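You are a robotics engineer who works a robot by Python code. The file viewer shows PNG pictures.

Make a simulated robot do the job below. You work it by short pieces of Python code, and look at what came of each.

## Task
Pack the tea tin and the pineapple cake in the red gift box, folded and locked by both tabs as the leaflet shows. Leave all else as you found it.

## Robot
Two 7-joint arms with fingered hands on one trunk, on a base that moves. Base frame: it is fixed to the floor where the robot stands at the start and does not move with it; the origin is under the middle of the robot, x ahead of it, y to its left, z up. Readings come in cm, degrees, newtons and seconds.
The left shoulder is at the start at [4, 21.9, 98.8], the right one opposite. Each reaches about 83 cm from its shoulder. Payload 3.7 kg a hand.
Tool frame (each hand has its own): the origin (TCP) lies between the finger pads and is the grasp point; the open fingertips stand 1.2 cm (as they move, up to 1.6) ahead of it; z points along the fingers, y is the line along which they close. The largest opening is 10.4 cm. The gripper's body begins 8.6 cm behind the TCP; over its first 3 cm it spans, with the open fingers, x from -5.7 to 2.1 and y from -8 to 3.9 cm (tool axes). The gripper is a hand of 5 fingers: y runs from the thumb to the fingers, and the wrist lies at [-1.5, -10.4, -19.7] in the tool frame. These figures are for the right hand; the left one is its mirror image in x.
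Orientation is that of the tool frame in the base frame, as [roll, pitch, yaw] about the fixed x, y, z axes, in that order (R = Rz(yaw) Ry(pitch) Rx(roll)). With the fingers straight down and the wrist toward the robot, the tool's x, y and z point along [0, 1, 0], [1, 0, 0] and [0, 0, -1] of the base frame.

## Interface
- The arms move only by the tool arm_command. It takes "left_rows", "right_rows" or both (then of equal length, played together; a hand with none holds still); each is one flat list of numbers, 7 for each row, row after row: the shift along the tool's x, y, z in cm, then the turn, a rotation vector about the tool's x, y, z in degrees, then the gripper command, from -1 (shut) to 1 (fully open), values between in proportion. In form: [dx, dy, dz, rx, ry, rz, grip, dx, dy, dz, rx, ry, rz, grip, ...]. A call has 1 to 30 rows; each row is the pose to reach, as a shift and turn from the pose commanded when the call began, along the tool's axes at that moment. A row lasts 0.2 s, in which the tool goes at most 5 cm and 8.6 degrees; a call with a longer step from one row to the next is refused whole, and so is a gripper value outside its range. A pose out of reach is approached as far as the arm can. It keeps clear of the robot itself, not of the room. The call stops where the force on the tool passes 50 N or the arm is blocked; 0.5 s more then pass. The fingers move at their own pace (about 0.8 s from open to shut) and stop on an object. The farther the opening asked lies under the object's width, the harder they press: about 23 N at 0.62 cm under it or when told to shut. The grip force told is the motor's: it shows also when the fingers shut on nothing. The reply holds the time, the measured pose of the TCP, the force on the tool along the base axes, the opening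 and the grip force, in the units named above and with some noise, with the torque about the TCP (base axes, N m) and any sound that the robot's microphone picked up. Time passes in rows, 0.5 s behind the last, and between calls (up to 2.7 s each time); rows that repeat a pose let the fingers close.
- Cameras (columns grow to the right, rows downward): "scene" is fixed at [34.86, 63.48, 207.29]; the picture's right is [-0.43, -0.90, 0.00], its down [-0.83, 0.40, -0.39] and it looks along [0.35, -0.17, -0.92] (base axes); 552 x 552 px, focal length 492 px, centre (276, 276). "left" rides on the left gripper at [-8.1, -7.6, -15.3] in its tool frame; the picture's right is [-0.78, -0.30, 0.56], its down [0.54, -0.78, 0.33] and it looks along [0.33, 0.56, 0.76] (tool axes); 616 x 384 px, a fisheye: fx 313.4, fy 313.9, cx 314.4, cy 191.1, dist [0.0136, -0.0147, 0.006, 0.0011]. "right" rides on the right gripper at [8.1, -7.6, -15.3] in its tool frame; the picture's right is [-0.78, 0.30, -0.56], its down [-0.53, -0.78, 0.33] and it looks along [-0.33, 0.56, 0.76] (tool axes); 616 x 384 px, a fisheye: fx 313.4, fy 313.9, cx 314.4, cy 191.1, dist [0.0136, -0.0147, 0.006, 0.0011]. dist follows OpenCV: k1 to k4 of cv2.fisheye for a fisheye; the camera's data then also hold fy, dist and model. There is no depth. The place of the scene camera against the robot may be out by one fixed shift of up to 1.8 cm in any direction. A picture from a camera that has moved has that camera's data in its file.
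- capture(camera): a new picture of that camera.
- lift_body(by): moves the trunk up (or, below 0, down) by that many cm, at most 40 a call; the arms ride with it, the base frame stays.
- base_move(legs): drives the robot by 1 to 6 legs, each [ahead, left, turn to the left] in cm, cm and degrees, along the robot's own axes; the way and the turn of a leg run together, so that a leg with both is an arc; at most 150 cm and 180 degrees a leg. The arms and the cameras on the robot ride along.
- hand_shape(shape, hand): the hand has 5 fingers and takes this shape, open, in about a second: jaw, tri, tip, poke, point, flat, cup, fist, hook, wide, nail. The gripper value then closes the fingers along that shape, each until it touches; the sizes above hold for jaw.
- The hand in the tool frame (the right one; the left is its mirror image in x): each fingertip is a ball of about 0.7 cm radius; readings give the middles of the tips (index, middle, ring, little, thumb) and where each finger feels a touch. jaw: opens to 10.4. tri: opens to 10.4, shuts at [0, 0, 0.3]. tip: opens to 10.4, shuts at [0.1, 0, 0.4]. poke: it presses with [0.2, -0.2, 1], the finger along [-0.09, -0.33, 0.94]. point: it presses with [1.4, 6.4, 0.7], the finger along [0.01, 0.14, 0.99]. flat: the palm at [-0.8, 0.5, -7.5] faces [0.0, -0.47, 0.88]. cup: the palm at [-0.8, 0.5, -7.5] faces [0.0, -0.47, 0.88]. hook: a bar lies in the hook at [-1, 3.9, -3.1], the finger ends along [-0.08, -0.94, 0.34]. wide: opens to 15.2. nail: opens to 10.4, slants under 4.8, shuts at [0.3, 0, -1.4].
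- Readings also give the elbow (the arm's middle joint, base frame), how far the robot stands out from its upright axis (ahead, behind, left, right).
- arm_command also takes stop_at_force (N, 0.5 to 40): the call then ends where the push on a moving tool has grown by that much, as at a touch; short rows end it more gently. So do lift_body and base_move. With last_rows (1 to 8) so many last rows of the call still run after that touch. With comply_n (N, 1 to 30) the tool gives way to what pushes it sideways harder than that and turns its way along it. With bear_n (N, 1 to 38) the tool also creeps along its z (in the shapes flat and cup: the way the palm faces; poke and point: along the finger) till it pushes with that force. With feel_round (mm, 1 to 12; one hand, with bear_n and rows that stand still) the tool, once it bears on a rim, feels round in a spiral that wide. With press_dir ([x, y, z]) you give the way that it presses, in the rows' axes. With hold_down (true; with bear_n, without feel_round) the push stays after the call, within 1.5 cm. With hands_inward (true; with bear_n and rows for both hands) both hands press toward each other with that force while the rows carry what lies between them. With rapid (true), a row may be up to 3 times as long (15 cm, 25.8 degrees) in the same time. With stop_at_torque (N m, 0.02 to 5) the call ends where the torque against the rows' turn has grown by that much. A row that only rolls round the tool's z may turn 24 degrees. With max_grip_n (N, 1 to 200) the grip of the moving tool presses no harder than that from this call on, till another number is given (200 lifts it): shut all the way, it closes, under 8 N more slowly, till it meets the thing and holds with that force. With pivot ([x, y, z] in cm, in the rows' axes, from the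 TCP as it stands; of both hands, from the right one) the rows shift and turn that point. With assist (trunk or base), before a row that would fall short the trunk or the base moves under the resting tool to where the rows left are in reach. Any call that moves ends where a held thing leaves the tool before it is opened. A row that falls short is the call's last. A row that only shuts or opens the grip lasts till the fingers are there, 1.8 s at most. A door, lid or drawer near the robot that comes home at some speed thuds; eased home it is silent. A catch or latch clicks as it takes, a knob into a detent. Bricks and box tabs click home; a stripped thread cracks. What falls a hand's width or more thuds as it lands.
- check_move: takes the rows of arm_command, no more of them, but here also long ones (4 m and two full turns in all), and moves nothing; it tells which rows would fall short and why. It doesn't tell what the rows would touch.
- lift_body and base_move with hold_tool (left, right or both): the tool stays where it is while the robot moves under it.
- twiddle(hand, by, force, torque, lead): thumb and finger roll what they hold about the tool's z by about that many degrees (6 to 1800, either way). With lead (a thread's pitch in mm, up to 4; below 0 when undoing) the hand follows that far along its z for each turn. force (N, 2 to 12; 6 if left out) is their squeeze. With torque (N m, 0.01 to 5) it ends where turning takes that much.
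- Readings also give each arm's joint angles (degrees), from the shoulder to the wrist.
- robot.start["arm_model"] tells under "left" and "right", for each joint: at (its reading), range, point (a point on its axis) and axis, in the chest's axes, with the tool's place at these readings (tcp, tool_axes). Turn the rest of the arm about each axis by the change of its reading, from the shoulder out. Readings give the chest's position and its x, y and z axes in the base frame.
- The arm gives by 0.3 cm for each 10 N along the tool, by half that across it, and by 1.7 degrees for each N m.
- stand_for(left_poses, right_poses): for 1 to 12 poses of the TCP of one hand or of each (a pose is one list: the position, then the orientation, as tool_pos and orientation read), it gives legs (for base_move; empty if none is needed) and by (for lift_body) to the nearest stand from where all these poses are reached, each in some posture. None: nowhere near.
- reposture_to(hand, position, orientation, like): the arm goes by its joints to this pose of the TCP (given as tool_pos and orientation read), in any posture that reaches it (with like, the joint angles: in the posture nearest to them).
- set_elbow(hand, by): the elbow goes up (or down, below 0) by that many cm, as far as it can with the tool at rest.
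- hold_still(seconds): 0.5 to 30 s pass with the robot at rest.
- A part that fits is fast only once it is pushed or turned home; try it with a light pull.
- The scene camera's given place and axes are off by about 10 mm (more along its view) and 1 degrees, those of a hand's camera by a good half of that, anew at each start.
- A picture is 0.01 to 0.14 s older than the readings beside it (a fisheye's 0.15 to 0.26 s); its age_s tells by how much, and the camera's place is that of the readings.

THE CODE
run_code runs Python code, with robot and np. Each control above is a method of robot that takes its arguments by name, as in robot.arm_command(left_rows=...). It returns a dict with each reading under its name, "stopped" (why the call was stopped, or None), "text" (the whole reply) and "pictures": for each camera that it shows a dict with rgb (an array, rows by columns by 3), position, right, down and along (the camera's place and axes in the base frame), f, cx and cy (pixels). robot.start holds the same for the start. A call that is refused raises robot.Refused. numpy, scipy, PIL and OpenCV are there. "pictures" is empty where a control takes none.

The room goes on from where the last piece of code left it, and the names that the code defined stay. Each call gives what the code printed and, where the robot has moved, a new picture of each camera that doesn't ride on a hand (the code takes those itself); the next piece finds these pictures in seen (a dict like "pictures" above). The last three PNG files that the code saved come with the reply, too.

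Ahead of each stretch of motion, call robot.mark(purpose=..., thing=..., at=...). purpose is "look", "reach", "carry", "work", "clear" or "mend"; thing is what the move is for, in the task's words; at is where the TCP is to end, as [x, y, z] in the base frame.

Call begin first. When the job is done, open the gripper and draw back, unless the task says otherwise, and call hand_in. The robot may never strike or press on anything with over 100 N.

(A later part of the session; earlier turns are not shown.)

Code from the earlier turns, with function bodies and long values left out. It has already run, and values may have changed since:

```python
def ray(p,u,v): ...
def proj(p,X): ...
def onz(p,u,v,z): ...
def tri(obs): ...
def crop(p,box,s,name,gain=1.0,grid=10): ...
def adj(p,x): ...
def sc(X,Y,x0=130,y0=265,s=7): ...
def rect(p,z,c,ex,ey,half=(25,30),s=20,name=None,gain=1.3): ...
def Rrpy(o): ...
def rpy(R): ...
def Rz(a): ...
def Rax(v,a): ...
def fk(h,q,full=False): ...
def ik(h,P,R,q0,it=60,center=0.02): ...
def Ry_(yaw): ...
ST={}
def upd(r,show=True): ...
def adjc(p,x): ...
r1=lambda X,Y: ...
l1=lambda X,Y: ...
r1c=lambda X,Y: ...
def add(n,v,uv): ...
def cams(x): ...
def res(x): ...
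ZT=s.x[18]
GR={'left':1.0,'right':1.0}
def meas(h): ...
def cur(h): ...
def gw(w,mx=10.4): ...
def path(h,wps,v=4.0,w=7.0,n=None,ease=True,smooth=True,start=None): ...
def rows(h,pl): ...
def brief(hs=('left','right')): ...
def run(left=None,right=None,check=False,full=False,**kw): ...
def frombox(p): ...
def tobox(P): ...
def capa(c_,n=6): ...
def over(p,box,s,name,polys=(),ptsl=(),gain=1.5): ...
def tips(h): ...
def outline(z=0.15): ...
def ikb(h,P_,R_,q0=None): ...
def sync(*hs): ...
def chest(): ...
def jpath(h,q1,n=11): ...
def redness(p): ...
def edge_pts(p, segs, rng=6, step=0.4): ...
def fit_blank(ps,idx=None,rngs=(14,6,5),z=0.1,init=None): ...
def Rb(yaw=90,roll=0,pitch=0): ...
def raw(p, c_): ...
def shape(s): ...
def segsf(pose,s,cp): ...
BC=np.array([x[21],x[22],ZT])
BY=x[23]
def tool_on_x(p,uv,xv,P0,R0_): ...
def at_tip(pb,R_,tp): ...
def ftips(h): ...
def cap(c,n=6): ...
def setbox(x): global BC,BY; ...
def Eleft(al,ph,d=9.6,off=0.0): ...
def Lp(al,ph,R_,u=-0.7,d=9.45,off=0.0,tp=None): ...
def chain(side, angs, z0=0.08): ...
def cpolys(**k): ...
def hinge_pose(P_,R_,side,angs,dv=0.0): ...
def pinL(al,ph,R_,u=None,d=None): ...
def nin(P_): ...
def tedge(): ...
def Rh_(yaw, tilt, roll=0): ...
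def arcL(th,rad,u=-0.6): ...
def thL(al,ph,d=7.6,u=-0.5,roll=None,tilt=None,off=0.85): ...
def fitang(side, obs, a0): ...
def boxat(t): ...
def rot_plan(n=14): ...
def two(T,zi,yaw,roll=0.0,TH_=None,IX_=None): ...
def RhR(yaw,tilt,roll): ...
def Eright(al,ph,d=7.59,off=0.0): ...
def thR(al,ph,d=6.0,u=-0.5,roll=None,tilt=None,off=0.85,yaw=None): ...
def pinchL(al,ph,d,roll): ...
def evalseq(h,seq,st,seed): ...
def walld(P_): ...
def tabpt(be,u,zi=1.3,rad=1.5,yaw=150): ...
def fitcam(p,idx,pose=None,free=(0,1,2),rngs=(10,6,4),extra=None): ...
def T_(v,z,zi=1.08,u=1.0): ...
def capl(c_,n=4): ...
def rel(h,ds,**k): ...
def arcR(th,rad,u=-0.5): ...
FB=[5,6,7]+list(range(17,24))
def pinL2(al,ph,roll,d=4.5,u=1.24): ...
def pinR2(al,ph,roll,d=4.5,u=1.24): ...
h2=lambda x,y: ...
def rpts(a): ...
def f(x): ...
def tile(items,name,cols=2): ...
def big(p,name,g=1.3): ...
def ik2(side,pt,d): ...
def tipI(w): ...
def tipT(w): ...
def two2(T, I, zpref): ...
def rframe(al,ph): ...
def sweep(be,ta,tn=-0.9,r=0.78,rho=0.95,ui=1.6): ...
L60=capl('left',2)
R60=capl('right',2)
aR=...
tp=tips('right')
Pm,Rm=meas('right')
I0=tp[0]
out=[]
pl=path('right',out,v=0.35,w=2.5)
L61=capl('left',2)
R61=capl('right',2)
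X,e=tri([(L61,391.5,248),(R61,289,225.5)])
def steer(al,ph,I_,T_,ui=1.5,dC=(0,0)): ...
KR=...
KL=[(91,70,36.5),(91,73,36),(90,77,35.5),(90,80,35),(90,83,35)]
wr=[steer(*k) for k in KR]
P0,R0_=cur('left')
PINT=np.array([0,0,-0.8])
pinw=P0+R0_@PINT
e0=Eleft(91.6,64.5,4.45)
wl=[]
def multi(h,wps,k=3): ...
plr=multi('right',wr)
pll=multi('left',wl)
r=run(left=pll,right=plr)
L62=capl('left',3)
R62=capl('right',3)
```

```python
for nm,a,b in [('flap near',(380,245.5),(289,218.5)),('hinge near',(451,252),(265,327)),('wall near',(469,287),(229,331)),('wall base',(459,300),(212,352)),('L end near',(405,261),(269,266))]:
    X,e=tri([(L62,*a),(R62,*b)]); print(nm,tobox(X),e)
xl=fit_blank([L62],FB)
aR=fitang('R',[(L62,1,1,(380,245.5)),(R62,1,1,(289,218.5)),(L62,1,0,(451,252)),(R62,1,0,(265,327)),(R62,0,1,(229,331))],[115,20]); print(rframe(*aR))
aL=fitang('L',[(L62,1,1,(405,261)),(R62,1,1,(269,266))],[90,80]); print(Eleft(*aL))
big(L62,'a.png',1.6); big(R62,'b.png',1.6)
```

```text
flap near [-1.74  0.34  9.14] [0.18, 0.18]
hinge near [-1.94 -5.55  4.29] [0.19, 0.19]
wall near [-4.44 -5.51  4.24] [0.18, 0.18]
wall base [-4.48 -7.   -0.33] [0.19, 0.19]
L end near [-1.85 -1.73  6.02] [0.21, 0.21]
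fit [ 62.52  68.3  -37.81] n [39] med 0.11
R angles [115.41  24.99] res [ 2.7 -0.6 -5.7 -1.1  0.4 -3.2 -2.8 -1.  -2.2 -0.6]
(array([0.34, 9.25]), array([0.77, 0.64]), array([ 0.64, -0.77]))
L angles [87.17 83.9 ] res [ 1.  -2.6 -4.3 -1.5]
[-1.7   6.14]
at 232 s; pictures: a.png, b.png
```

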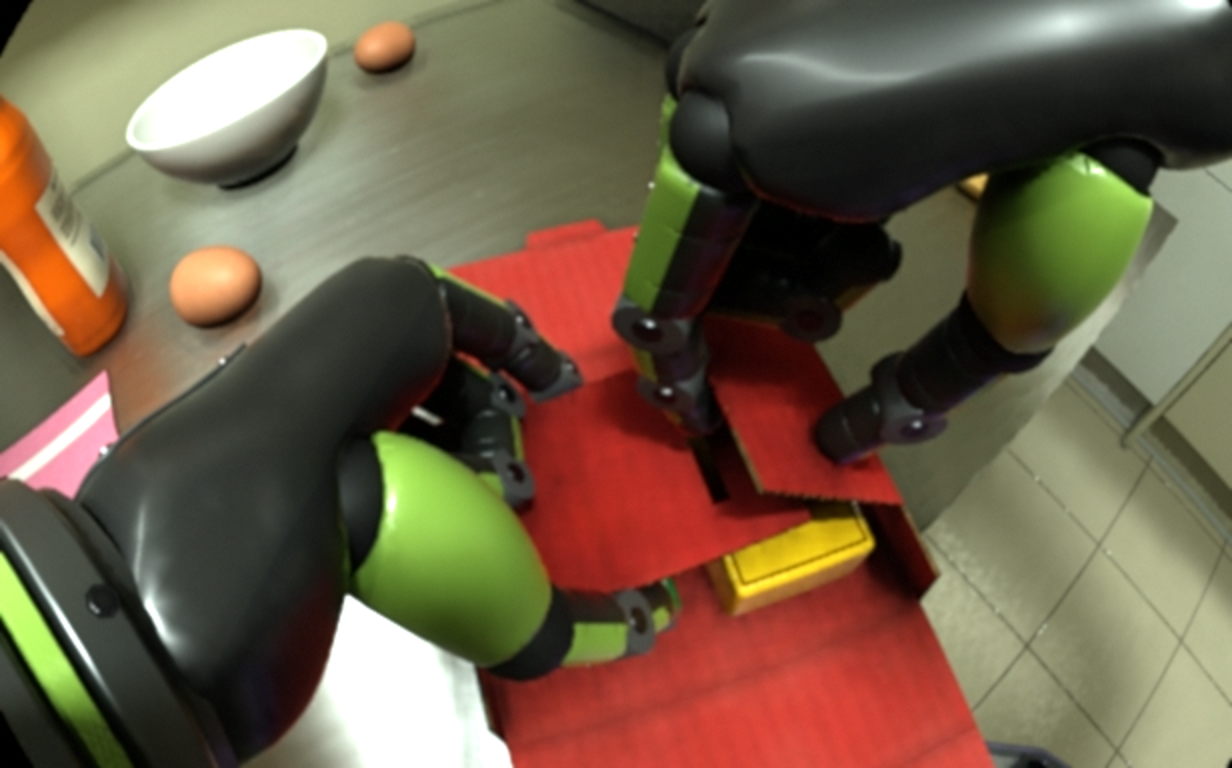

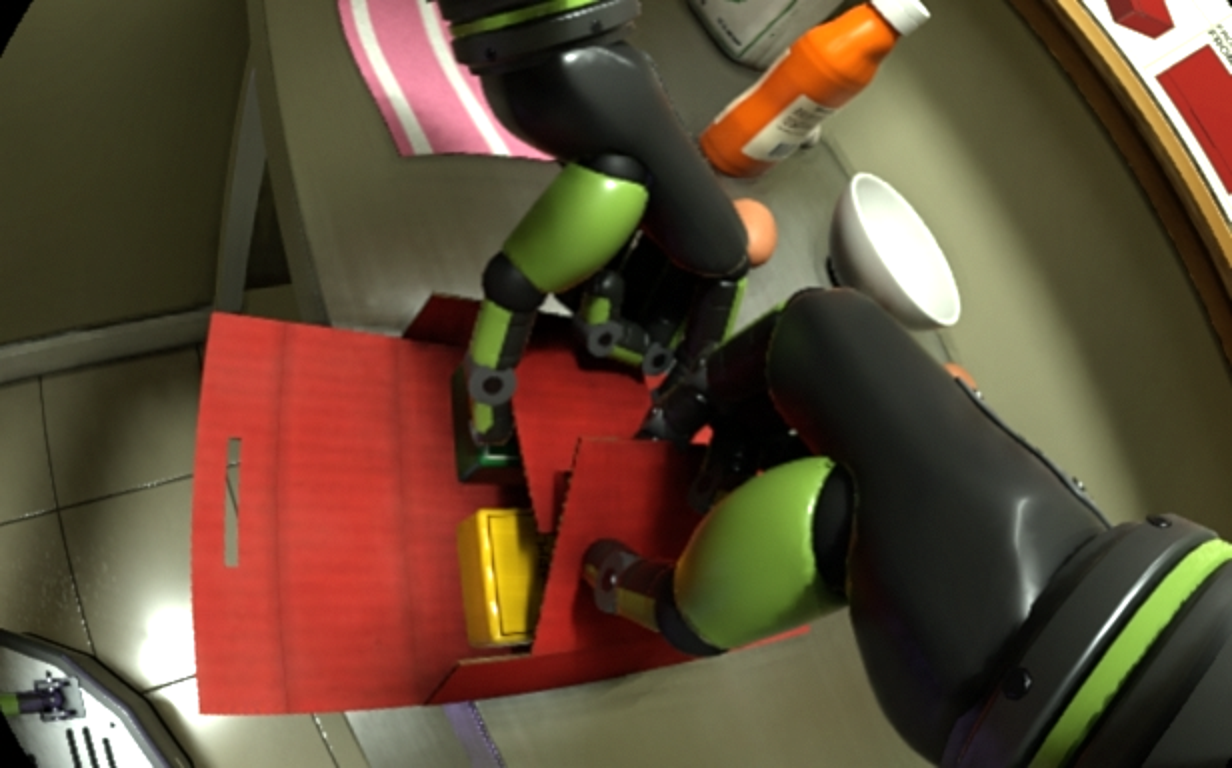

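```python
print(FB)
xr=fit_blank([R62],FB); xl=fit_blank([L62],FB); xb=fit_blank([L62,R62],FB)
qR=fitcam(R62,FB,xl); 
old=(BC.copy(),BY)
setbox(xb)
aR=fitang('R',[(L62,1,1,(380,245.5)),(R62,1,1,(289,218.5)),(L62,1,0,(451,252)),(R62,1,0,(265,327)),(R62,0,1,(229,331)),(L62,0,1,(469,287))],[115,20]); print(rframe(*aR))
aL=fitang('L',[(L62,1,1,(405,261)),(R62,1,1,(269,266))],[90,80]); print(Eleft(*aL))
pol=cpolys(L=aL,R=list(aR)+[170],F=[0,0],B=[0,0,0])
over(L62,(210,90,530,384),3,'a.png',pol,gain=1.6); over(R62,(80,130,420,370),4,'b.png',pol,gain=1.6)
ftips('right'); ftips('left'); print(tobox(cur('right')[0]),tobox(meas('right')[0]))
```

```text
[5, 6, 7, 17, 18, 19, 20, 21, 22, 23]
fit [ 62.56  67.93 -37.42] n [65] med 0.23
fit [ 62.52  68.3  -37.81] n [39] med 0.11
fit [ 62.57  67.99 -37.37] n [38, 66] med 0.93
cam shift(box) [-0.31  0.35 -0.25] rot [-0.01 -0.01 -0.36] n 65 med 0.11
R angles [109.12  31.97] res [-0.1 -3.6 -3.1 -3.5  0.8 -4.6 -1.4 -1.9 -1.2 -2.2  1.3 -4.4]
(array([-0.09,  9.37]), array([0.78, 0.63]), array([ 0.63, -0.78]))
L angles [93.87 77.9 ] res [ 0.1 -3.1 -3.9 -0.8]
[-2.25  6.03]
right index [ 1.42 -0.18  8.09] thumb [-0.48 -3.48  7.89] tool [-0.02, 1.99, 0.37] [0.04, -1.82, 0.23]
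  touch [array([ 1.72, -0.02, 10.  ]), None, None, None, array([-0.82, -3.41,  6.98])]
left index [4.53 2.09 4.29] thumb [-2.02  2.29  4.28] tool [-0.12, 3.17, 0.42] [0.01, -3.39, 0.28]
  touch [array([4.55, 2.79, 5.44]), None, array([3.41, 6.76, 4.88]), None, array([-1.9 ,  2.93,  5.47])]
[ 0.36 -2.    7.98] [ 0.43 -1.94  8.28]
at 232 s; pictures: a.png, b.png
```

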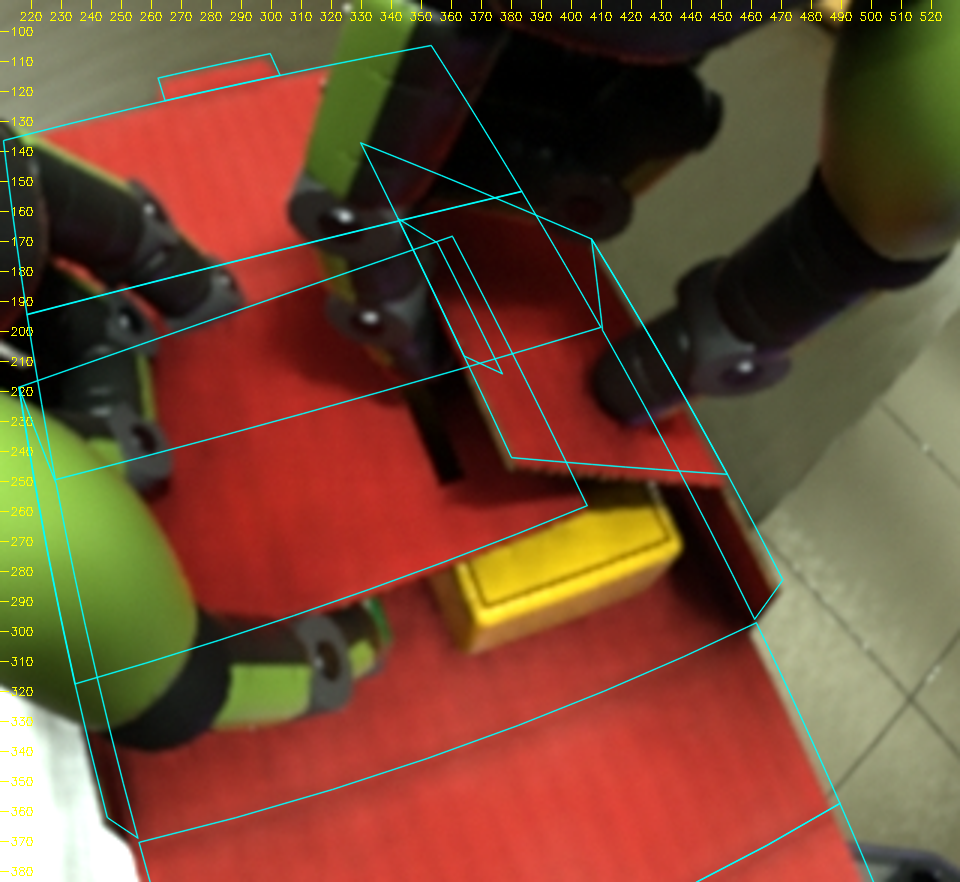

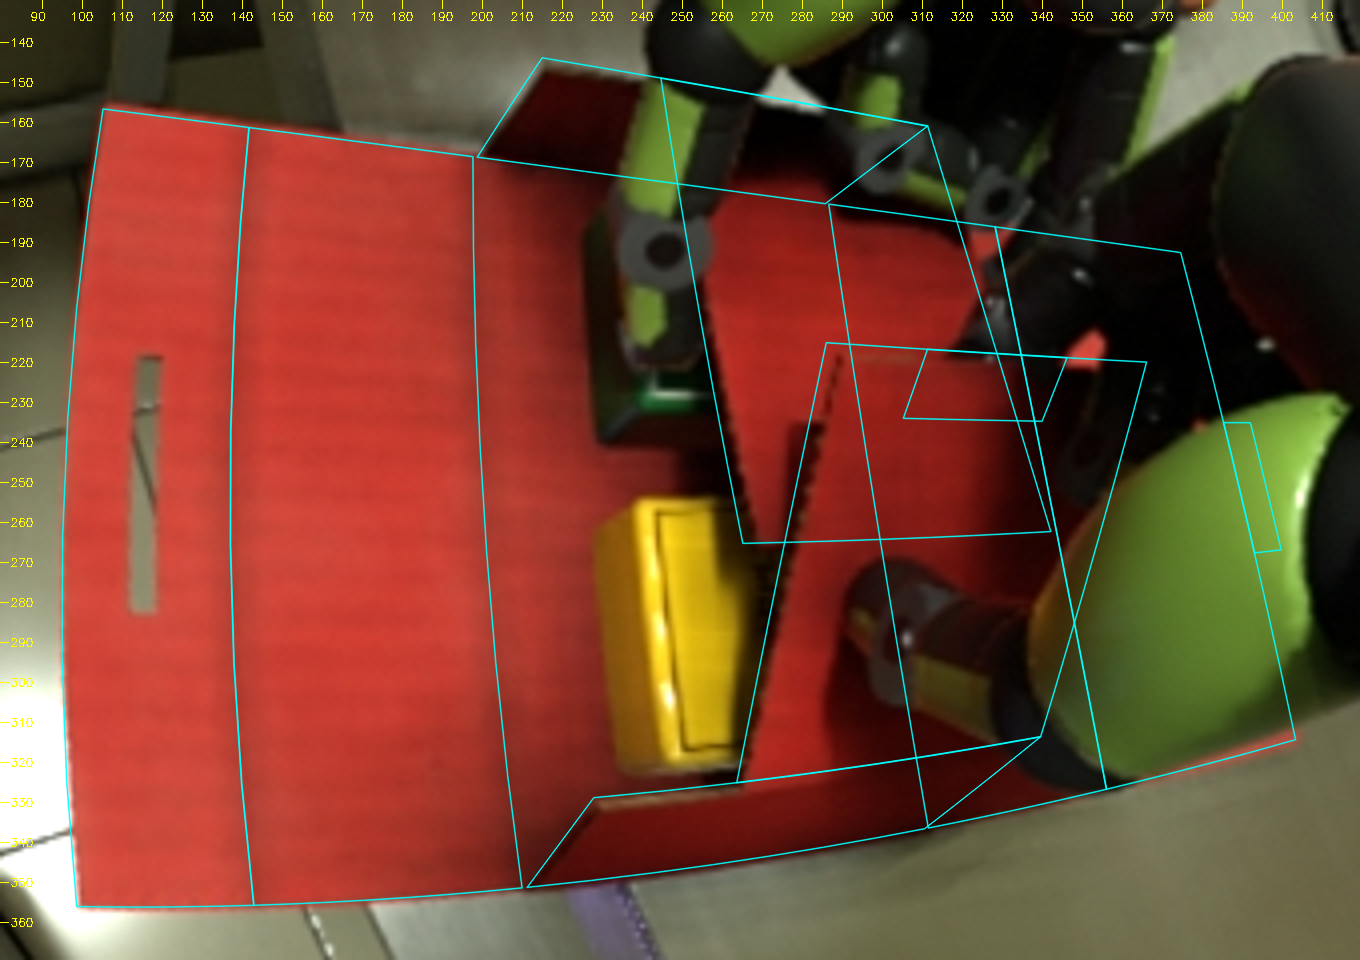

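```python
dC=(0.0,0.05-0.15)
KR=[(109,32,(-0.3,1.25),(-3.1,-1.0)),(109,32,(0.5,1.05),(-2.7,-1.0)),(109,32,(0.95,0.5),(-2.6,-1.0)),(109,32,(0.92,0.08),(-2.65,-1.0)),(102,46,(0.85,0.08),(-2.7,-1.0)),(96,58,(0.85,0.08),(-2.7,-1.0)),(91,68,(0.85,0.08),(-2.7,-1.0))]
wr=[steer(*k,dC=dC) for k in KR]
for P_,R_,g in wr: print(tobox(P_),rpy(R_).round(),round((g+1)*5.2,2))
plr=multi('right',wr,2)
robot.mark(purpose='work',thing='right flap of the red gift box, tab over the slot',at=[float(x) for x in wr[-1][0]])
r=run(right=plr); ftips('right'); ftips('left')
L63=capl('left',3); R63=capl('right',3); crop(L63,(280,130,480,330),5,'a.png',2.2); crop(R63,(200,160,400,360),5,'b.png',1.8)
```

```text
[ 0.48 -1.36  8.47] [178.  -0. 113.] 2.77
[ 0.42 -1.    8.92] [173.  -3. 113.] 3.01
[ 0.4  -1.02  9.29] [164.  -8. 114.] 3.07
[ 0.44 -1.21  9.42] [159. -11. 114.] 2.93
[ 0.44 -1.26  8.92] [165.  -7. 113.] 2.9
[ 0.44 -1.34  8.42] [170.  -5. 113.] 2.9
[ 0.44 -1.46  7.94] [175.  -2. 113.] 2.9
t 235.6 stopped None {}
right pos [62.09 66.5  89.82] box [ 0.53 -1.47  7.92] rpy [174.8, -2.2, 112.7] F [0.7, 0.4, 0.8] w 2.3 gf 0.2 q [ 118.   -1. -105.   78.  -79.   44. -147.] el [ 30.  40. 111.]
    right_touch [None, None, None, None, [0.23, -1.26, 0.74]]
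right index [ 1.35 -0.01  7.64] thumb [-0.38 -2.92  7.4 ] tool [0.01, 1.65, 0.43] [0.04, -1.75, 0.37]
  touch [None, None, None, None, array([-0.29, -2.37,  7.08])]
left index [4.53 2.08 4.29] thumb [-2.03  2.29  4.26] tool [-0.12, 3.17, 0.42] [0.01, -3.39, 0.28]
  touch [array([4.58, 2.89, 5.52]), None, None, None, array([-2.03,  3.  ,  5.56])]
at 236 s; pictures: scene, a.png, b.png
```

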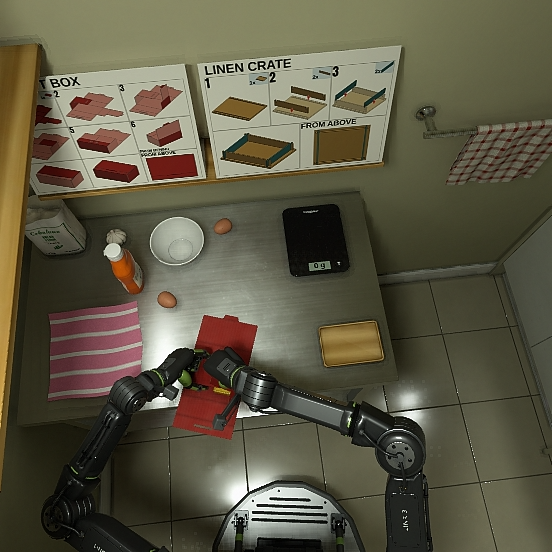

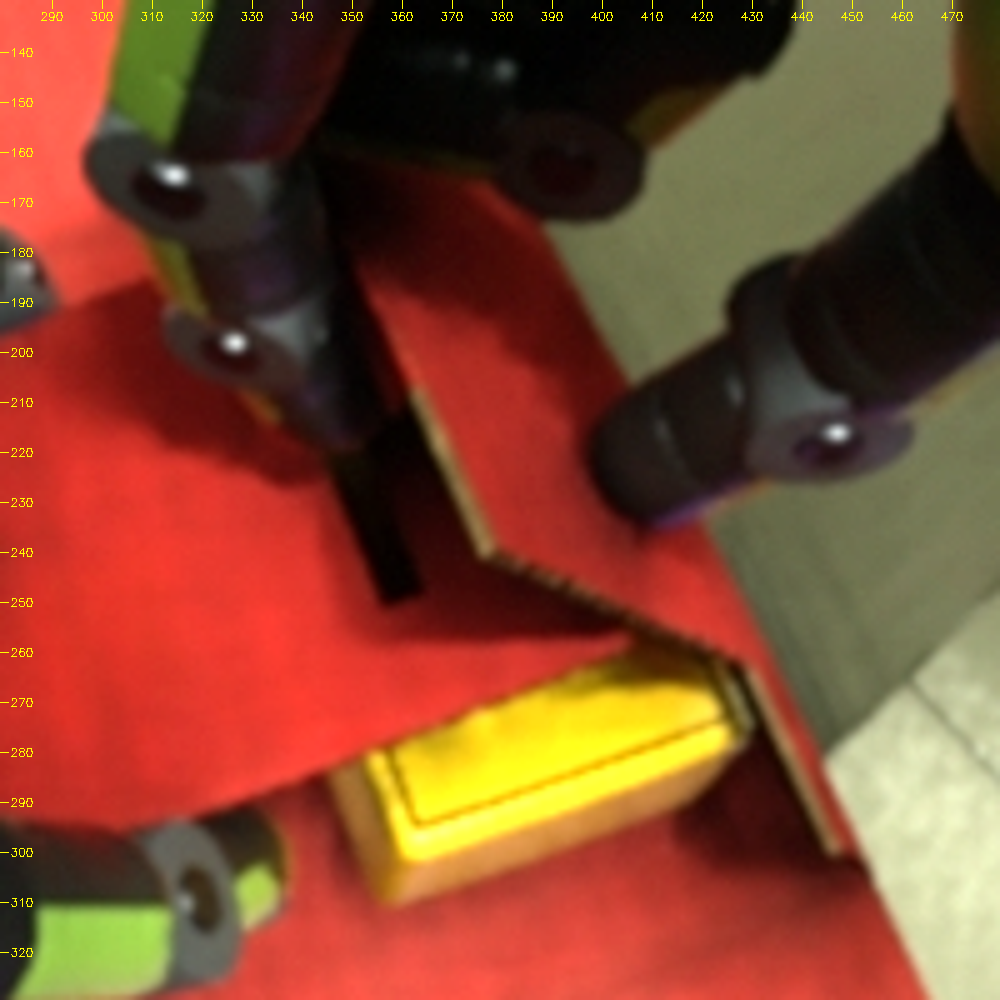

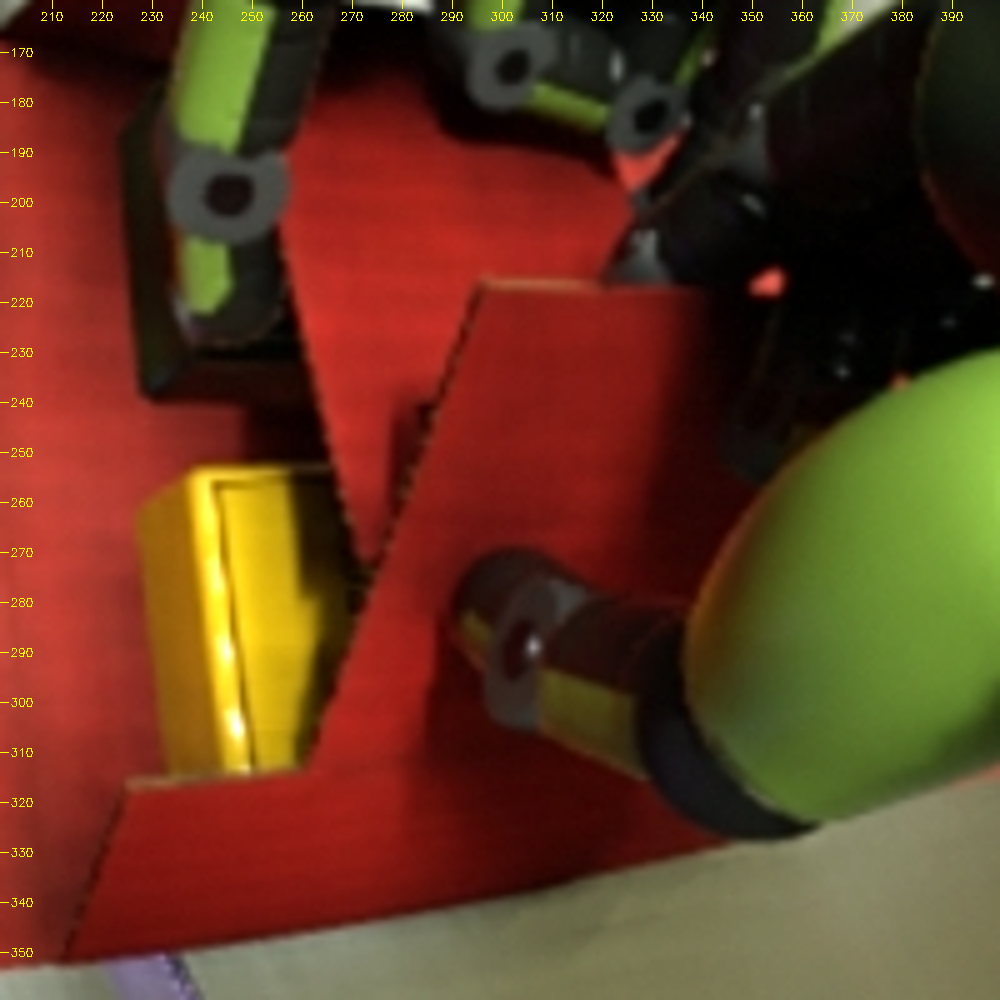

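```python
xr=fit_blank([R63],FB); xl=fit_blank([L63],FB); xb=fit_blank([L63,R63],FB); setbox(xb)
aR=fitang('R',[(L63,1,1,(377,241)),(R63,1,1,(296,216)),(L63,1,0,(429,263)),(R63,1,0,(262,313)),(R63,0,1,(225,316)),(L63,0,1,(446,300))],[115,20]); print(rframe(*aR))
aL=fitang('L',[(L63,1,1,(406,258)),(R63,1,1,(271,272))],[90,80]); print(Eleft(*aL))
ftips('right'); ftips('left'); print('nin',nin(BC))
for c in [(428,272),(362,302),(352,278)]: print('cake top',tobox(onz(L63,*c,ZT+3.05)))
for c in [(238,253),(248,313)]: print('cake top R',tobox(onz(R63,*c,ZT+3.05)))
def zr(ro): return [0,np.sin(np.radians(ro)),-np.cos(np.radians(ro))]
```

```text
fit [ 62.9   68.41 -37.77] n [63] med 0.14
fit [ 62.85  68.75 -38.05] n [43] med 0.18
fit [ 62.92  68.47 -37.54] n [41, 63] med 0.75
R angles [121.81   6.11] res [-0.4 -5.2 -2.1 -4.5  0.1 -3.8 -2.2 -2.5 -0.8 -2.1  0.8 -4.6]
(array([-0.38, 10.14]), array([0.61, 0.79]), array([ 0.79, -0.61]))
L angles [101.97  67.68] res [ 0.3 -1.6 -2.2 -0.6]
[-2.83  6.29]
right index [ 1.36 -0.6   7.64] thumb [-0.36 -3.53  7.4 ] tool [0.01, 1.65, 0.43] [0.04, -1.75, 0.37]
  touch [None, None, None, None, array([-0.27, -2.97,  7.08])]
left index [4.53 1.5  4.29] thumb [-2.03  1.68  4.26] tool [-0.12, 3.17, 0.42] [0.01, -3.39, 0.28]
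  touch [array([4.58, 2.31, 5.52]), None, None, None, array([-2.03,  2.39,  5.56])]
nin 4.871824399388389
cake top [-2.44 -5.13  3.05]
cake top [-2.77 -0.46  3.05]
cake top [-1.15 -0.42  3.05]
cake top R [-2.53 -0.8   3.05]
cake top R [-2.37 -5.07  3.05]
at 236 s; pictures: none, as the robot has not moved
```

```python
def yw(T,D,yaw,ro,tilt=0):
    Rq=Rz(-BY)@Rh_(yaw,tilt,ro); return two2(T,np.array(T)+D*Rq[:,1],Rq[:,2])
P0,R0_=cur('right')
G=[yw([-0.5,-5.0,7.7],6.4,150,7),yw([-0.2,-5.3,9.0],6.4,146,12),yw([0.3,-5.4,9.2],6.2,115,18),yw([0.1,-5.4,9.2],6.0,85,22,4),
   two2([-2.9,-5.4,8.6],[3.0,-5.9,9.5],zr(22)),two2([-3.65,-5.3,6.2],[3.0,-5.9,9.0],zr(22)),two2([-3.65,-5.3,3.8],[3.0,-6.1,8.4],zr(22))]
q=ST['right_joint angles']
for P_,R_,g in G:
    o=ikb('right',P_,R_,q); q=o[0]; print(tobox(P_),rpy(R_).round(),round((g+1)*5.2,2),o[:3],'cam',tobox(P_+R_@np.array([8.1,-7.6,-15.3])).round(),'wrist',tobox(P_+R_@np.array([-1.5,-10.4,-19.7])).round())
GR['right']=gw(5.0); plr=[(P0,R0_,gw(5.0))]+path('right',G,v=1.3,w=6.5); print(len(plr))
Pl0,Rl0=cur('left'); pll=path('left',[(Pl0+Rz(BY)@np.array([0,0.75,0.1]),Rl0)],n=6)
print('Lcam',tobox(L63['position']))
run(left=pll,right=plr,check=True)
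```

```text
[ 1.12 -2.3   8.38] [173.  -3. 113.] 5.02 (array([ 106.,    1.,  -91.,   78.,  -94.,   53., -146.]), np.float64(0.0), 24) cam [-10.  -7.  23.] wrist [ -3. -15.  26.]
[ 1.61 -2.79  9.89] [169.  -7. 109.] 5.02 (array([ 108.,    5.,  -91.,   82.,  -97.,   49., -138.]), np.float64(0.0), 28) cam [-10.  -8.  24.] wrist [ -3. -16.  27.]
[ 3.12 -4.28  9.93] [171. -16.  79.] 4.82 (array([ 111.,    4.,  -95.,   87., -110.,   60.,  -96.]), np.float64(0.0), 27) cam [-8. -5. 26.] wrist [ -6. -16.  27.]
[ 3.06 -5.87  9.61] [177. -22.  47.] 4.62 (array([ 117.,   -2.,  -99.,   86., -107.,   75.,  -64.]), np.float64(0.0), 21) cam [-5. -3. 26.] wrist [ -9. -13.  27.]
[-0.01 -5.8   9.36] [169. -22.  51.] 4.61 (array([ 120.,   -3., -101.,   95., -113.,   77.,  -54.]), np.float64(0.0), 20) cam [-10.  -3.  25.] wrist [-14. -13.  25.]
[-0.46 -5.75  7.89] [154. -22.  57.] 5.86 (array([ 122.,   -8., -108.,  103., -127.,   81.,  -41.]), np.float64(0.0), 15) cam [-14.  -3.  21.] wrist [-18. -13.  20.]
[-0.51 -5.85  6.35] [141. -22.  62.] 6.75 (array([ 122.,  -14., -115.,  106., -137.,   88.,  -30.]), np.float64(0.0), 9) cam [-17.  -4.  16.] wrist [-20. -14.  14.]
20
Lcam [-6.6   3.61 21.01]
CHECK 20 every row is in reach
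left fingertips at the last pose, as now bent (base frame): [[67.8, 67.5, 86.2], [67.5, 73.0, 90.2], [68.4, 74.5, 89.9], [69.1, 75.5, 89.7], [62.7, 71.6, 86.1]]
right fingertips at the last pose, as now bent (base frame): [[60.3, 63.0, 89.0], [55.1, 63.8, 91.4], [53.7, 62.6, 91.2], [52.7, 61.9, 91.1], [58.1, 65.1, 87.0]]
at 236 s; pictures: scene
```

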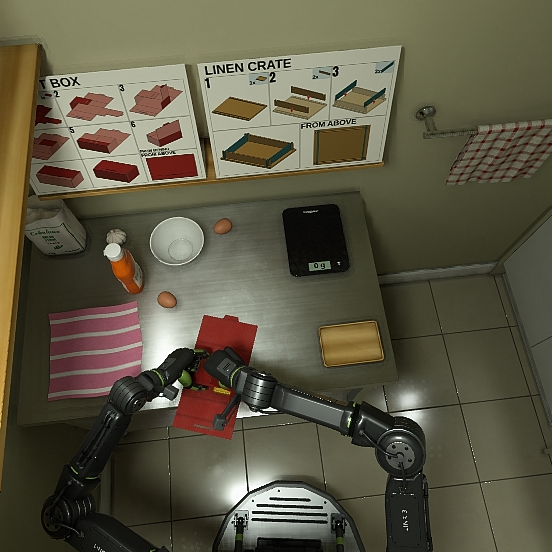

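```python
robot.mark(purpose='mend',thing='right wall and flap of the red gift box',at=[float(x) for x in G[-1][0]])
r=run(left=pll,right=plr); ftips('right'); ftips('left')
L64=capl('left',3); R64=capl('right',3); big(L64,'a.png',1.7); big(R64,'b.png',1.6)
```

```text
t 241.0 stopped None {}
left pos [65.55 69.65 86.41] box [1.37 2.53 4.51] rpy [179.3, 35.4, 52.1] F [0.0, -0.3, 1.0] w 4.98 gf 3.4 q [ 59.  65. -41. 103.  94. -64.  33.] el [ 49. 108.  91.]
    left_touch [[-0.24, 3.21, -1.15], None, None, None, [-0.22, -3.27, -1.39]]
right pos [59.06 64.11 88.29] box [-0.4  -5.81  6.39] rpy [141.3, -21.7, 61.8] F [0.0, 0.1, 0.0] w 6.66 gf 0.1 q [ 110.   -8. -107.  106. -147.   97.  -41.] el [ 32.  43. 107.]
    right_touch [None, None, None, None, [-0.75, -4.1, -1.53]]
right index [ 3.14 -6.11  8.48] thumb [-3.65 -5.28  3.75] tool [-0.03, 4.11, 0.39] [0.0, -4.21, 0.27]
  touch [None, None, None, None, array([-4.47, -6.68,  4.84])]
left index [4.38 2.28 4.23] thumb [-2.01  2.24  4.34] tool [-0.03, 3.01, 0.4] [-0.16, -3.38, 0.28]
  touch [array([4.57, 3.01, 5.62]), None, None, None, array([-1.91,  3.16,  5.74])]
at 241 s; pictures: scene, a.png, b.png
```

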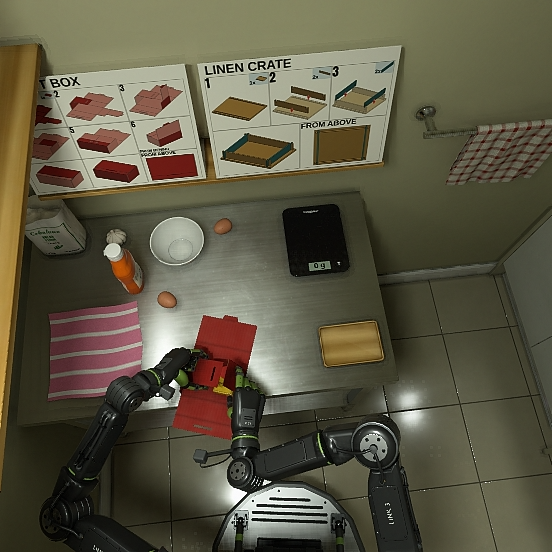

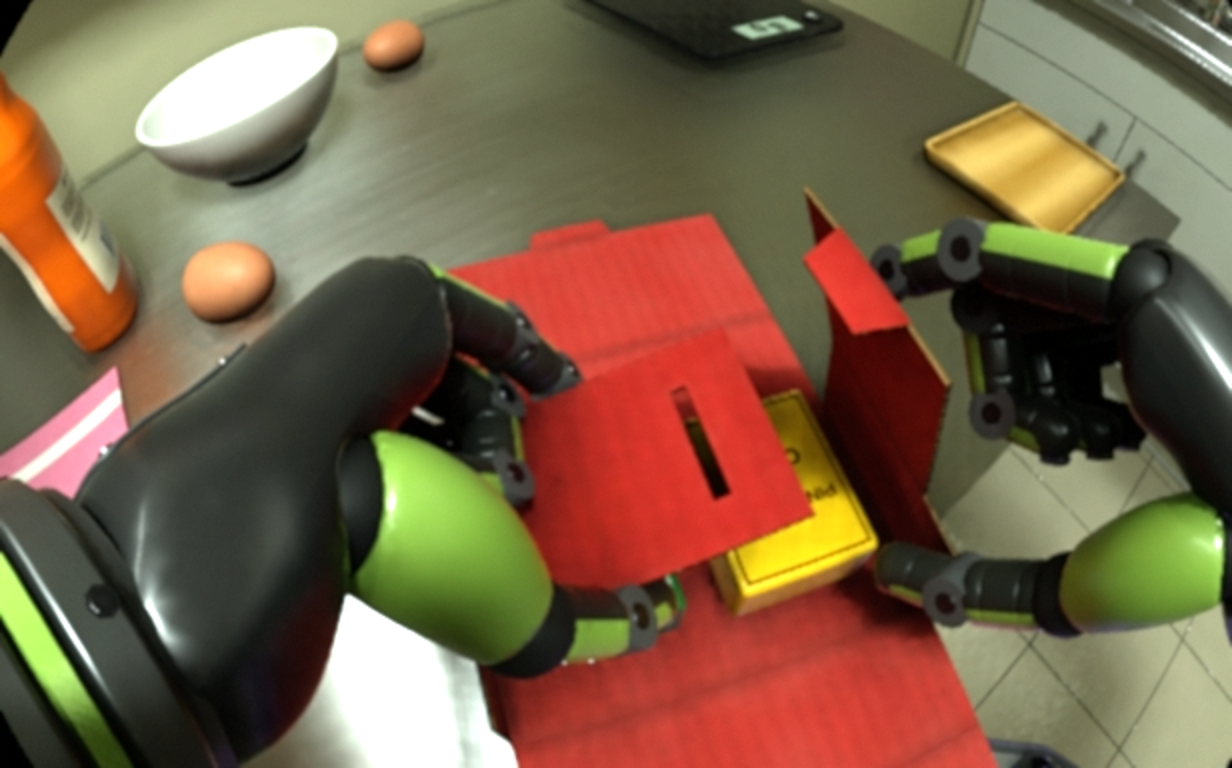

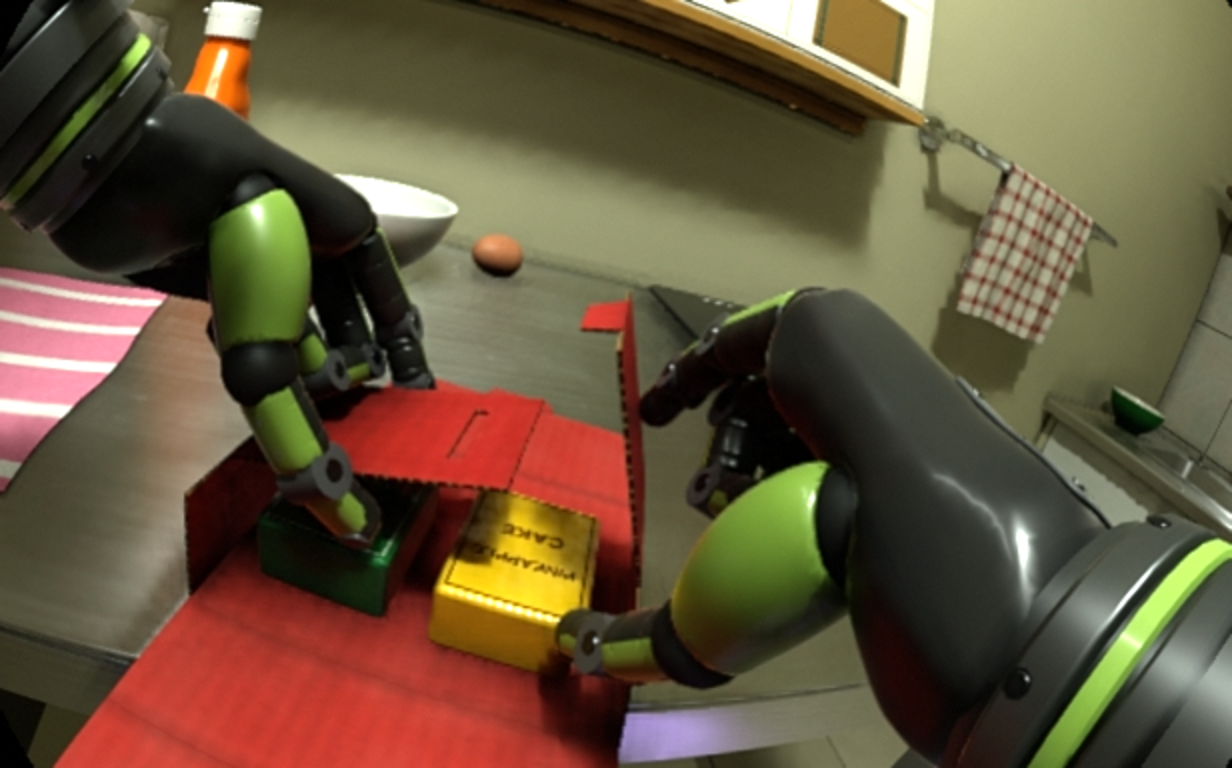

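```python
xr=fit_blank([R64],FB); xl=fit_blank([L64],FB)
for nm,a,b in [('flap far',(806,187),(629,294)),('flap near',(950,382),(620,340)),('tip far',(805,258),(590,305)),('tip near',(853,334),(582,329)),('L far',(724,330),(545,401)),('L near',(813,514),(508,489))]:
    X,e=tri([(L64,*h2(*a)),(R64,*h2(*b))]); print(nm,tobox(X),e)
def push2(al,el,d,tv,ro,tz=3.8,ui=3.0,n=-0.85):
    ph=180-el-al; C,a,nn=rframe(al,ph); I=Eright(al,ph,d)+n*nn
    return two2([-3.6,tv,tz],[ui,*I],zr(ro))
K=[push2(96,55,3.9,-5.6,19),push2(92,42,4.1,-5.9,14),push2(90,31,4.3,-6.1,9),push2(90,23,4.5,-6.1,6)]
q=ST['right_joint angles']
for P_,R_,g in K:
    o=ikb('right',P_,R_,q); q=o[0]; print(tobox(P_),rpy(R_).round(),round((g+1)*5.2,2),o[:3],'cam',tobox(P_+R_@np.array([8.1,-7.6,-15.3])).round())
plr=path('right',K,v=0.5,w=3.5); Pl0,Rl0=cur('left'); pll=path('left',[(Pl0+Rz(BY)@np.array([0,0.0,-0.3]),Rl0)],n=len(plr)); print(len(plr))
robot.mark(purpose='work',thing='right flap of the red gift box, tab over the slot',at=[float(x) for x in K[-1][0]])
r=run(left=pll,right=plr); ftips('right'); ftips('left')
L65=capl('left',3); R65=capl('right',3); crop(L65,(280,130,500,330),5,'a.png',2.0); crop(R65,(150,130,400,360),4,'b.png',1.8)
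```

```text
fit [ 63.25  68.13 -39.02] n [79] med 0.61
fit [ 62.88  68.84 -37.87] n [78] med 0.15
flap far [ 4.37 -3.82 11.69] [0.09, 0.09]
flap near [-2.23 -3.68 12.  ] [0.18, 0.18]
tip far [ 2.16 -2.65 11.48] [0.13, 0.13]
tip near [-0.14 -2.67 11.36] [0.14, 0.14]
L far [ 4.1  -1.96  6.94] [0.15, 0.15]
L near [-2.14 -1.91  6.88] [0.16, 0.16]
[-0.48 -5.72  6.42] [141. -18.  67.] 6.74 (array([ 122.,  -11., -115.,  108., -141.,   85.,  -35.]), np.float64(0.0), 12) cam [-17.  -4.  16.]
[-0.46 -5.55  6.3 ] [144. -13.  70.] 6.64 (array([ 120.,   -8., -113.,  108., -141.,   81.,  -45.]), np.float64(0.0), 15) cam [-17.  -4.  16.]
[-0.44 -5.33  6.1 ] [148.  -8.  73.] 6.55 (array([ 119.,   -6., -110.,  106., -138.,   78.,  -56.]), np.float64(0.0), 17) cam [-16.  -4.  16.]
[-0.43 -5.03  5.91] [152.  -6.  75.] 6.5 (array([ 117.,   -5., -108.,  104., -136.,   75.,  -64.]), np.float64(0.0), 18) cam [-16.  -4.  16.]
9
t 243.3 stopped None {}
left pos [65.52 69.65 86.32] box [1.34 2.52 4.42] rpy [179.0, 35.1, 52.0] F [0.9, -1.0, 3.6] w 4.95 gf 3.5 q [ 58.  65. -41. 103.  94. -63.  33.] el [ 49. 108.  91.]
    left_touch [[-0.2, 3.19, -1.14], None, [3.21, 1.79, -3.12], None, [-0.15, -3.2, -1.22]]
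right pos [59.57 64.71 87.98] box [-0.36 -5.03  6.08] rpy [151.6, -5.6, 74.6] F [-0.3, 1.2, 0.5] w 6.53 gf 7.3 q [ 101.   -2.  -94.  104. -146.   86.  -77.] el [ 32.  39. 104.]
    right_touch [[0.42, 4.03, 1.16], None, None, None, [-0.72, -4.43, -1.19]]
right index [ 3.09 -3.74  7.51] thumb [-3.52 -5.99  3.98] tool [0.03, 3.92, 0.49] [0.09, -3.9, 0.3]
  touch [array([ 3.31, -3.18,  7.01]), None, None, None, array([-4.27, -7.28,  4.96])]
left index [4.41 2.35 4.17] thumb [-1.99  2.4   4.16] tool [0.03, 3.06, 0.34] [0.03, -3.34, 0.24]
  touch [array([4.52, 3.01, 5.51]), None, array([3.12, 6.94, 5.15]), None, array([-1.87,  3.09,  5.46])]
at 243 s; pictures: scene, a.png, b.png
```

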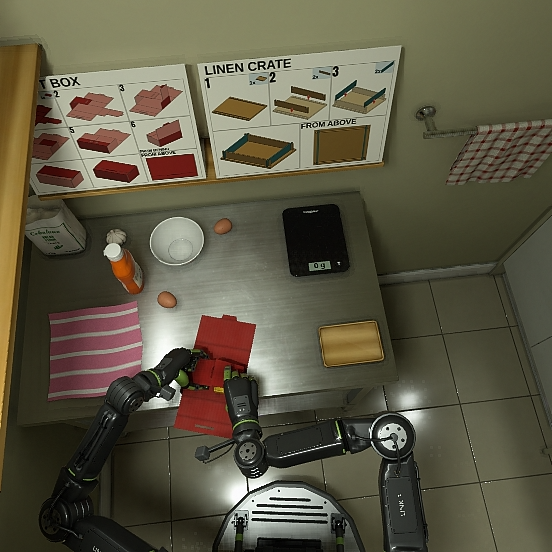

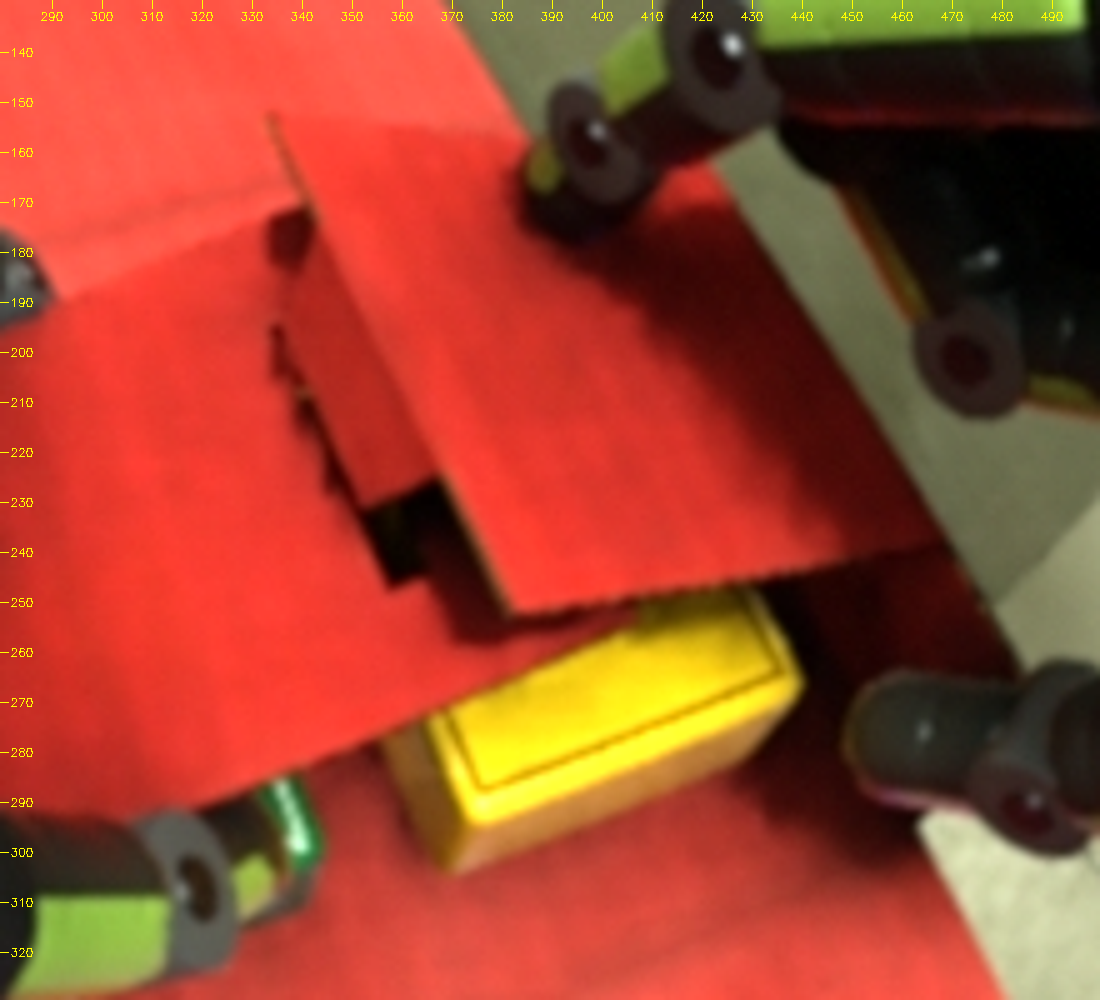

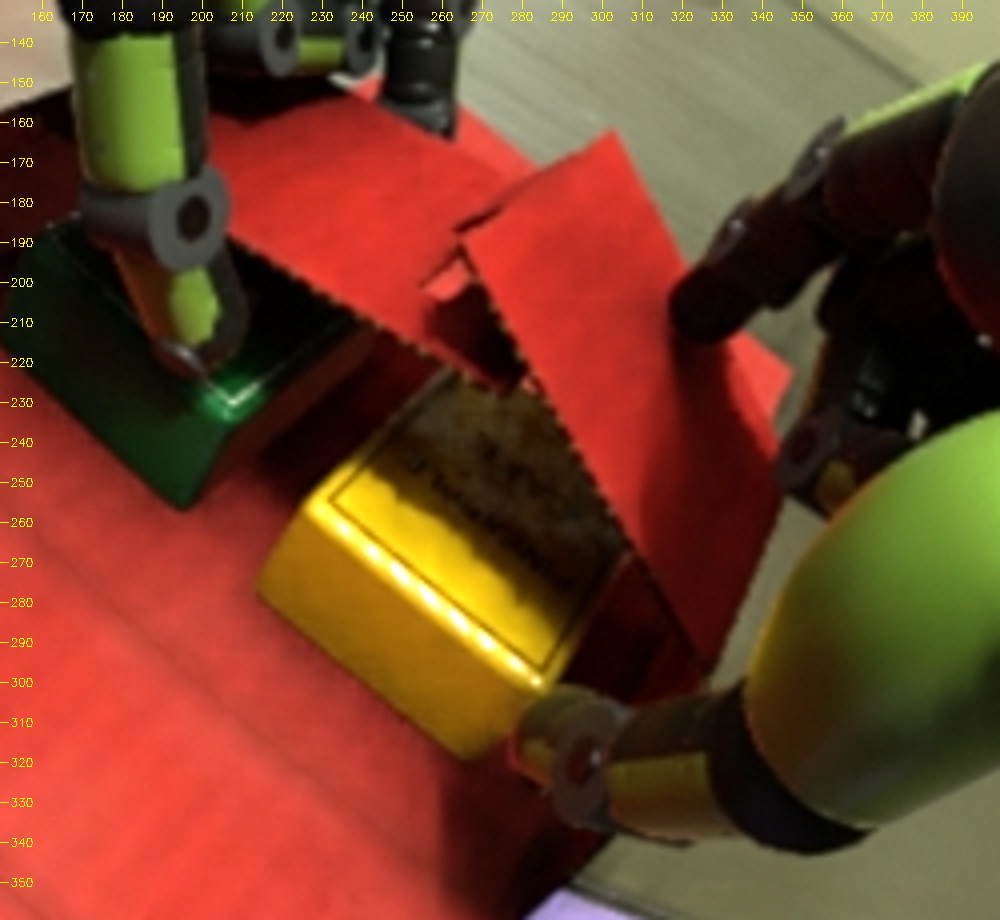

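```python
pp=[('flap far',(333.5,152.5),(302.5,162)),('flap near',(381.5,252.5),(264.5,188)),('tab tip near',(352,231),(256,201)),('L end near',(407,253),(277,229)),('hinge near',(468,239),(327,297))]
Z={}
for nm,a,b in pp:
    X,e=tri([(L65,*a),(R65,*b)]); Z[nm]=tobox(X); print(nm,tobox(X),e)
aL=fitang('L',[(L65,1,1,(407,253)),(R65,1,1,(277,229))],[90,80]); print(Eleft(*aL),Eleft(*aL,7.7))
aR=fitang('R',[(L65,1,1,(381.5,252.5)),(R65,1,1,(264.5,188)),(L65,1,2,(333.5,152.5)),(R65,1,2,(302.5,162))],[90,65]); print(rframe(*aR))
zs=Z['L end near'][2]-1.9*np.sin(np.radians(180-sum(aL)))
for c in [(357,247),(364.5,245),(333.5,195)]: print('slot',tobox(onz(L65,*c,ZT+zs)))
crop(L65,(320,170,400,265),11,'a.png',2.4); crop(R65,(235,160,315,240),12,'b.png',2.0)
```

```text
flap far [ 4.44 -0.26  8.05] [0.02, 0.02]
flap near [-2.01 -0.32  8.19] [0.01, 0.01]
tab tip near [0.56 0.02 5.58] [0.2, 0.2]
L end near [-1.87 -2.2   6.51] [0.04, 0.04]
hinge near [-1.88 -7.07  4.93] [0.05, 0.05]
L angles [94.26 73.85] res [ 1.3  0.6 -0.9 -0.6]
[-2.17  6.62] [-0.31  6.23]
R angles [94.93 59.52] res [-0.9 -0.1 -0.8  0.7  0.5 -0.6  1.1 -0.2]
(array([-0.3 ,  8.13]), array([0.9 , 0.43]), array([ 0.43, -0.9 ]))
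slot [-0.55  0.08  6.12]
slot [-0.56 -0.34  6.12]
slot [2.98 0.16 6.12]
at 243 s; pictures: a.png, b.png
```

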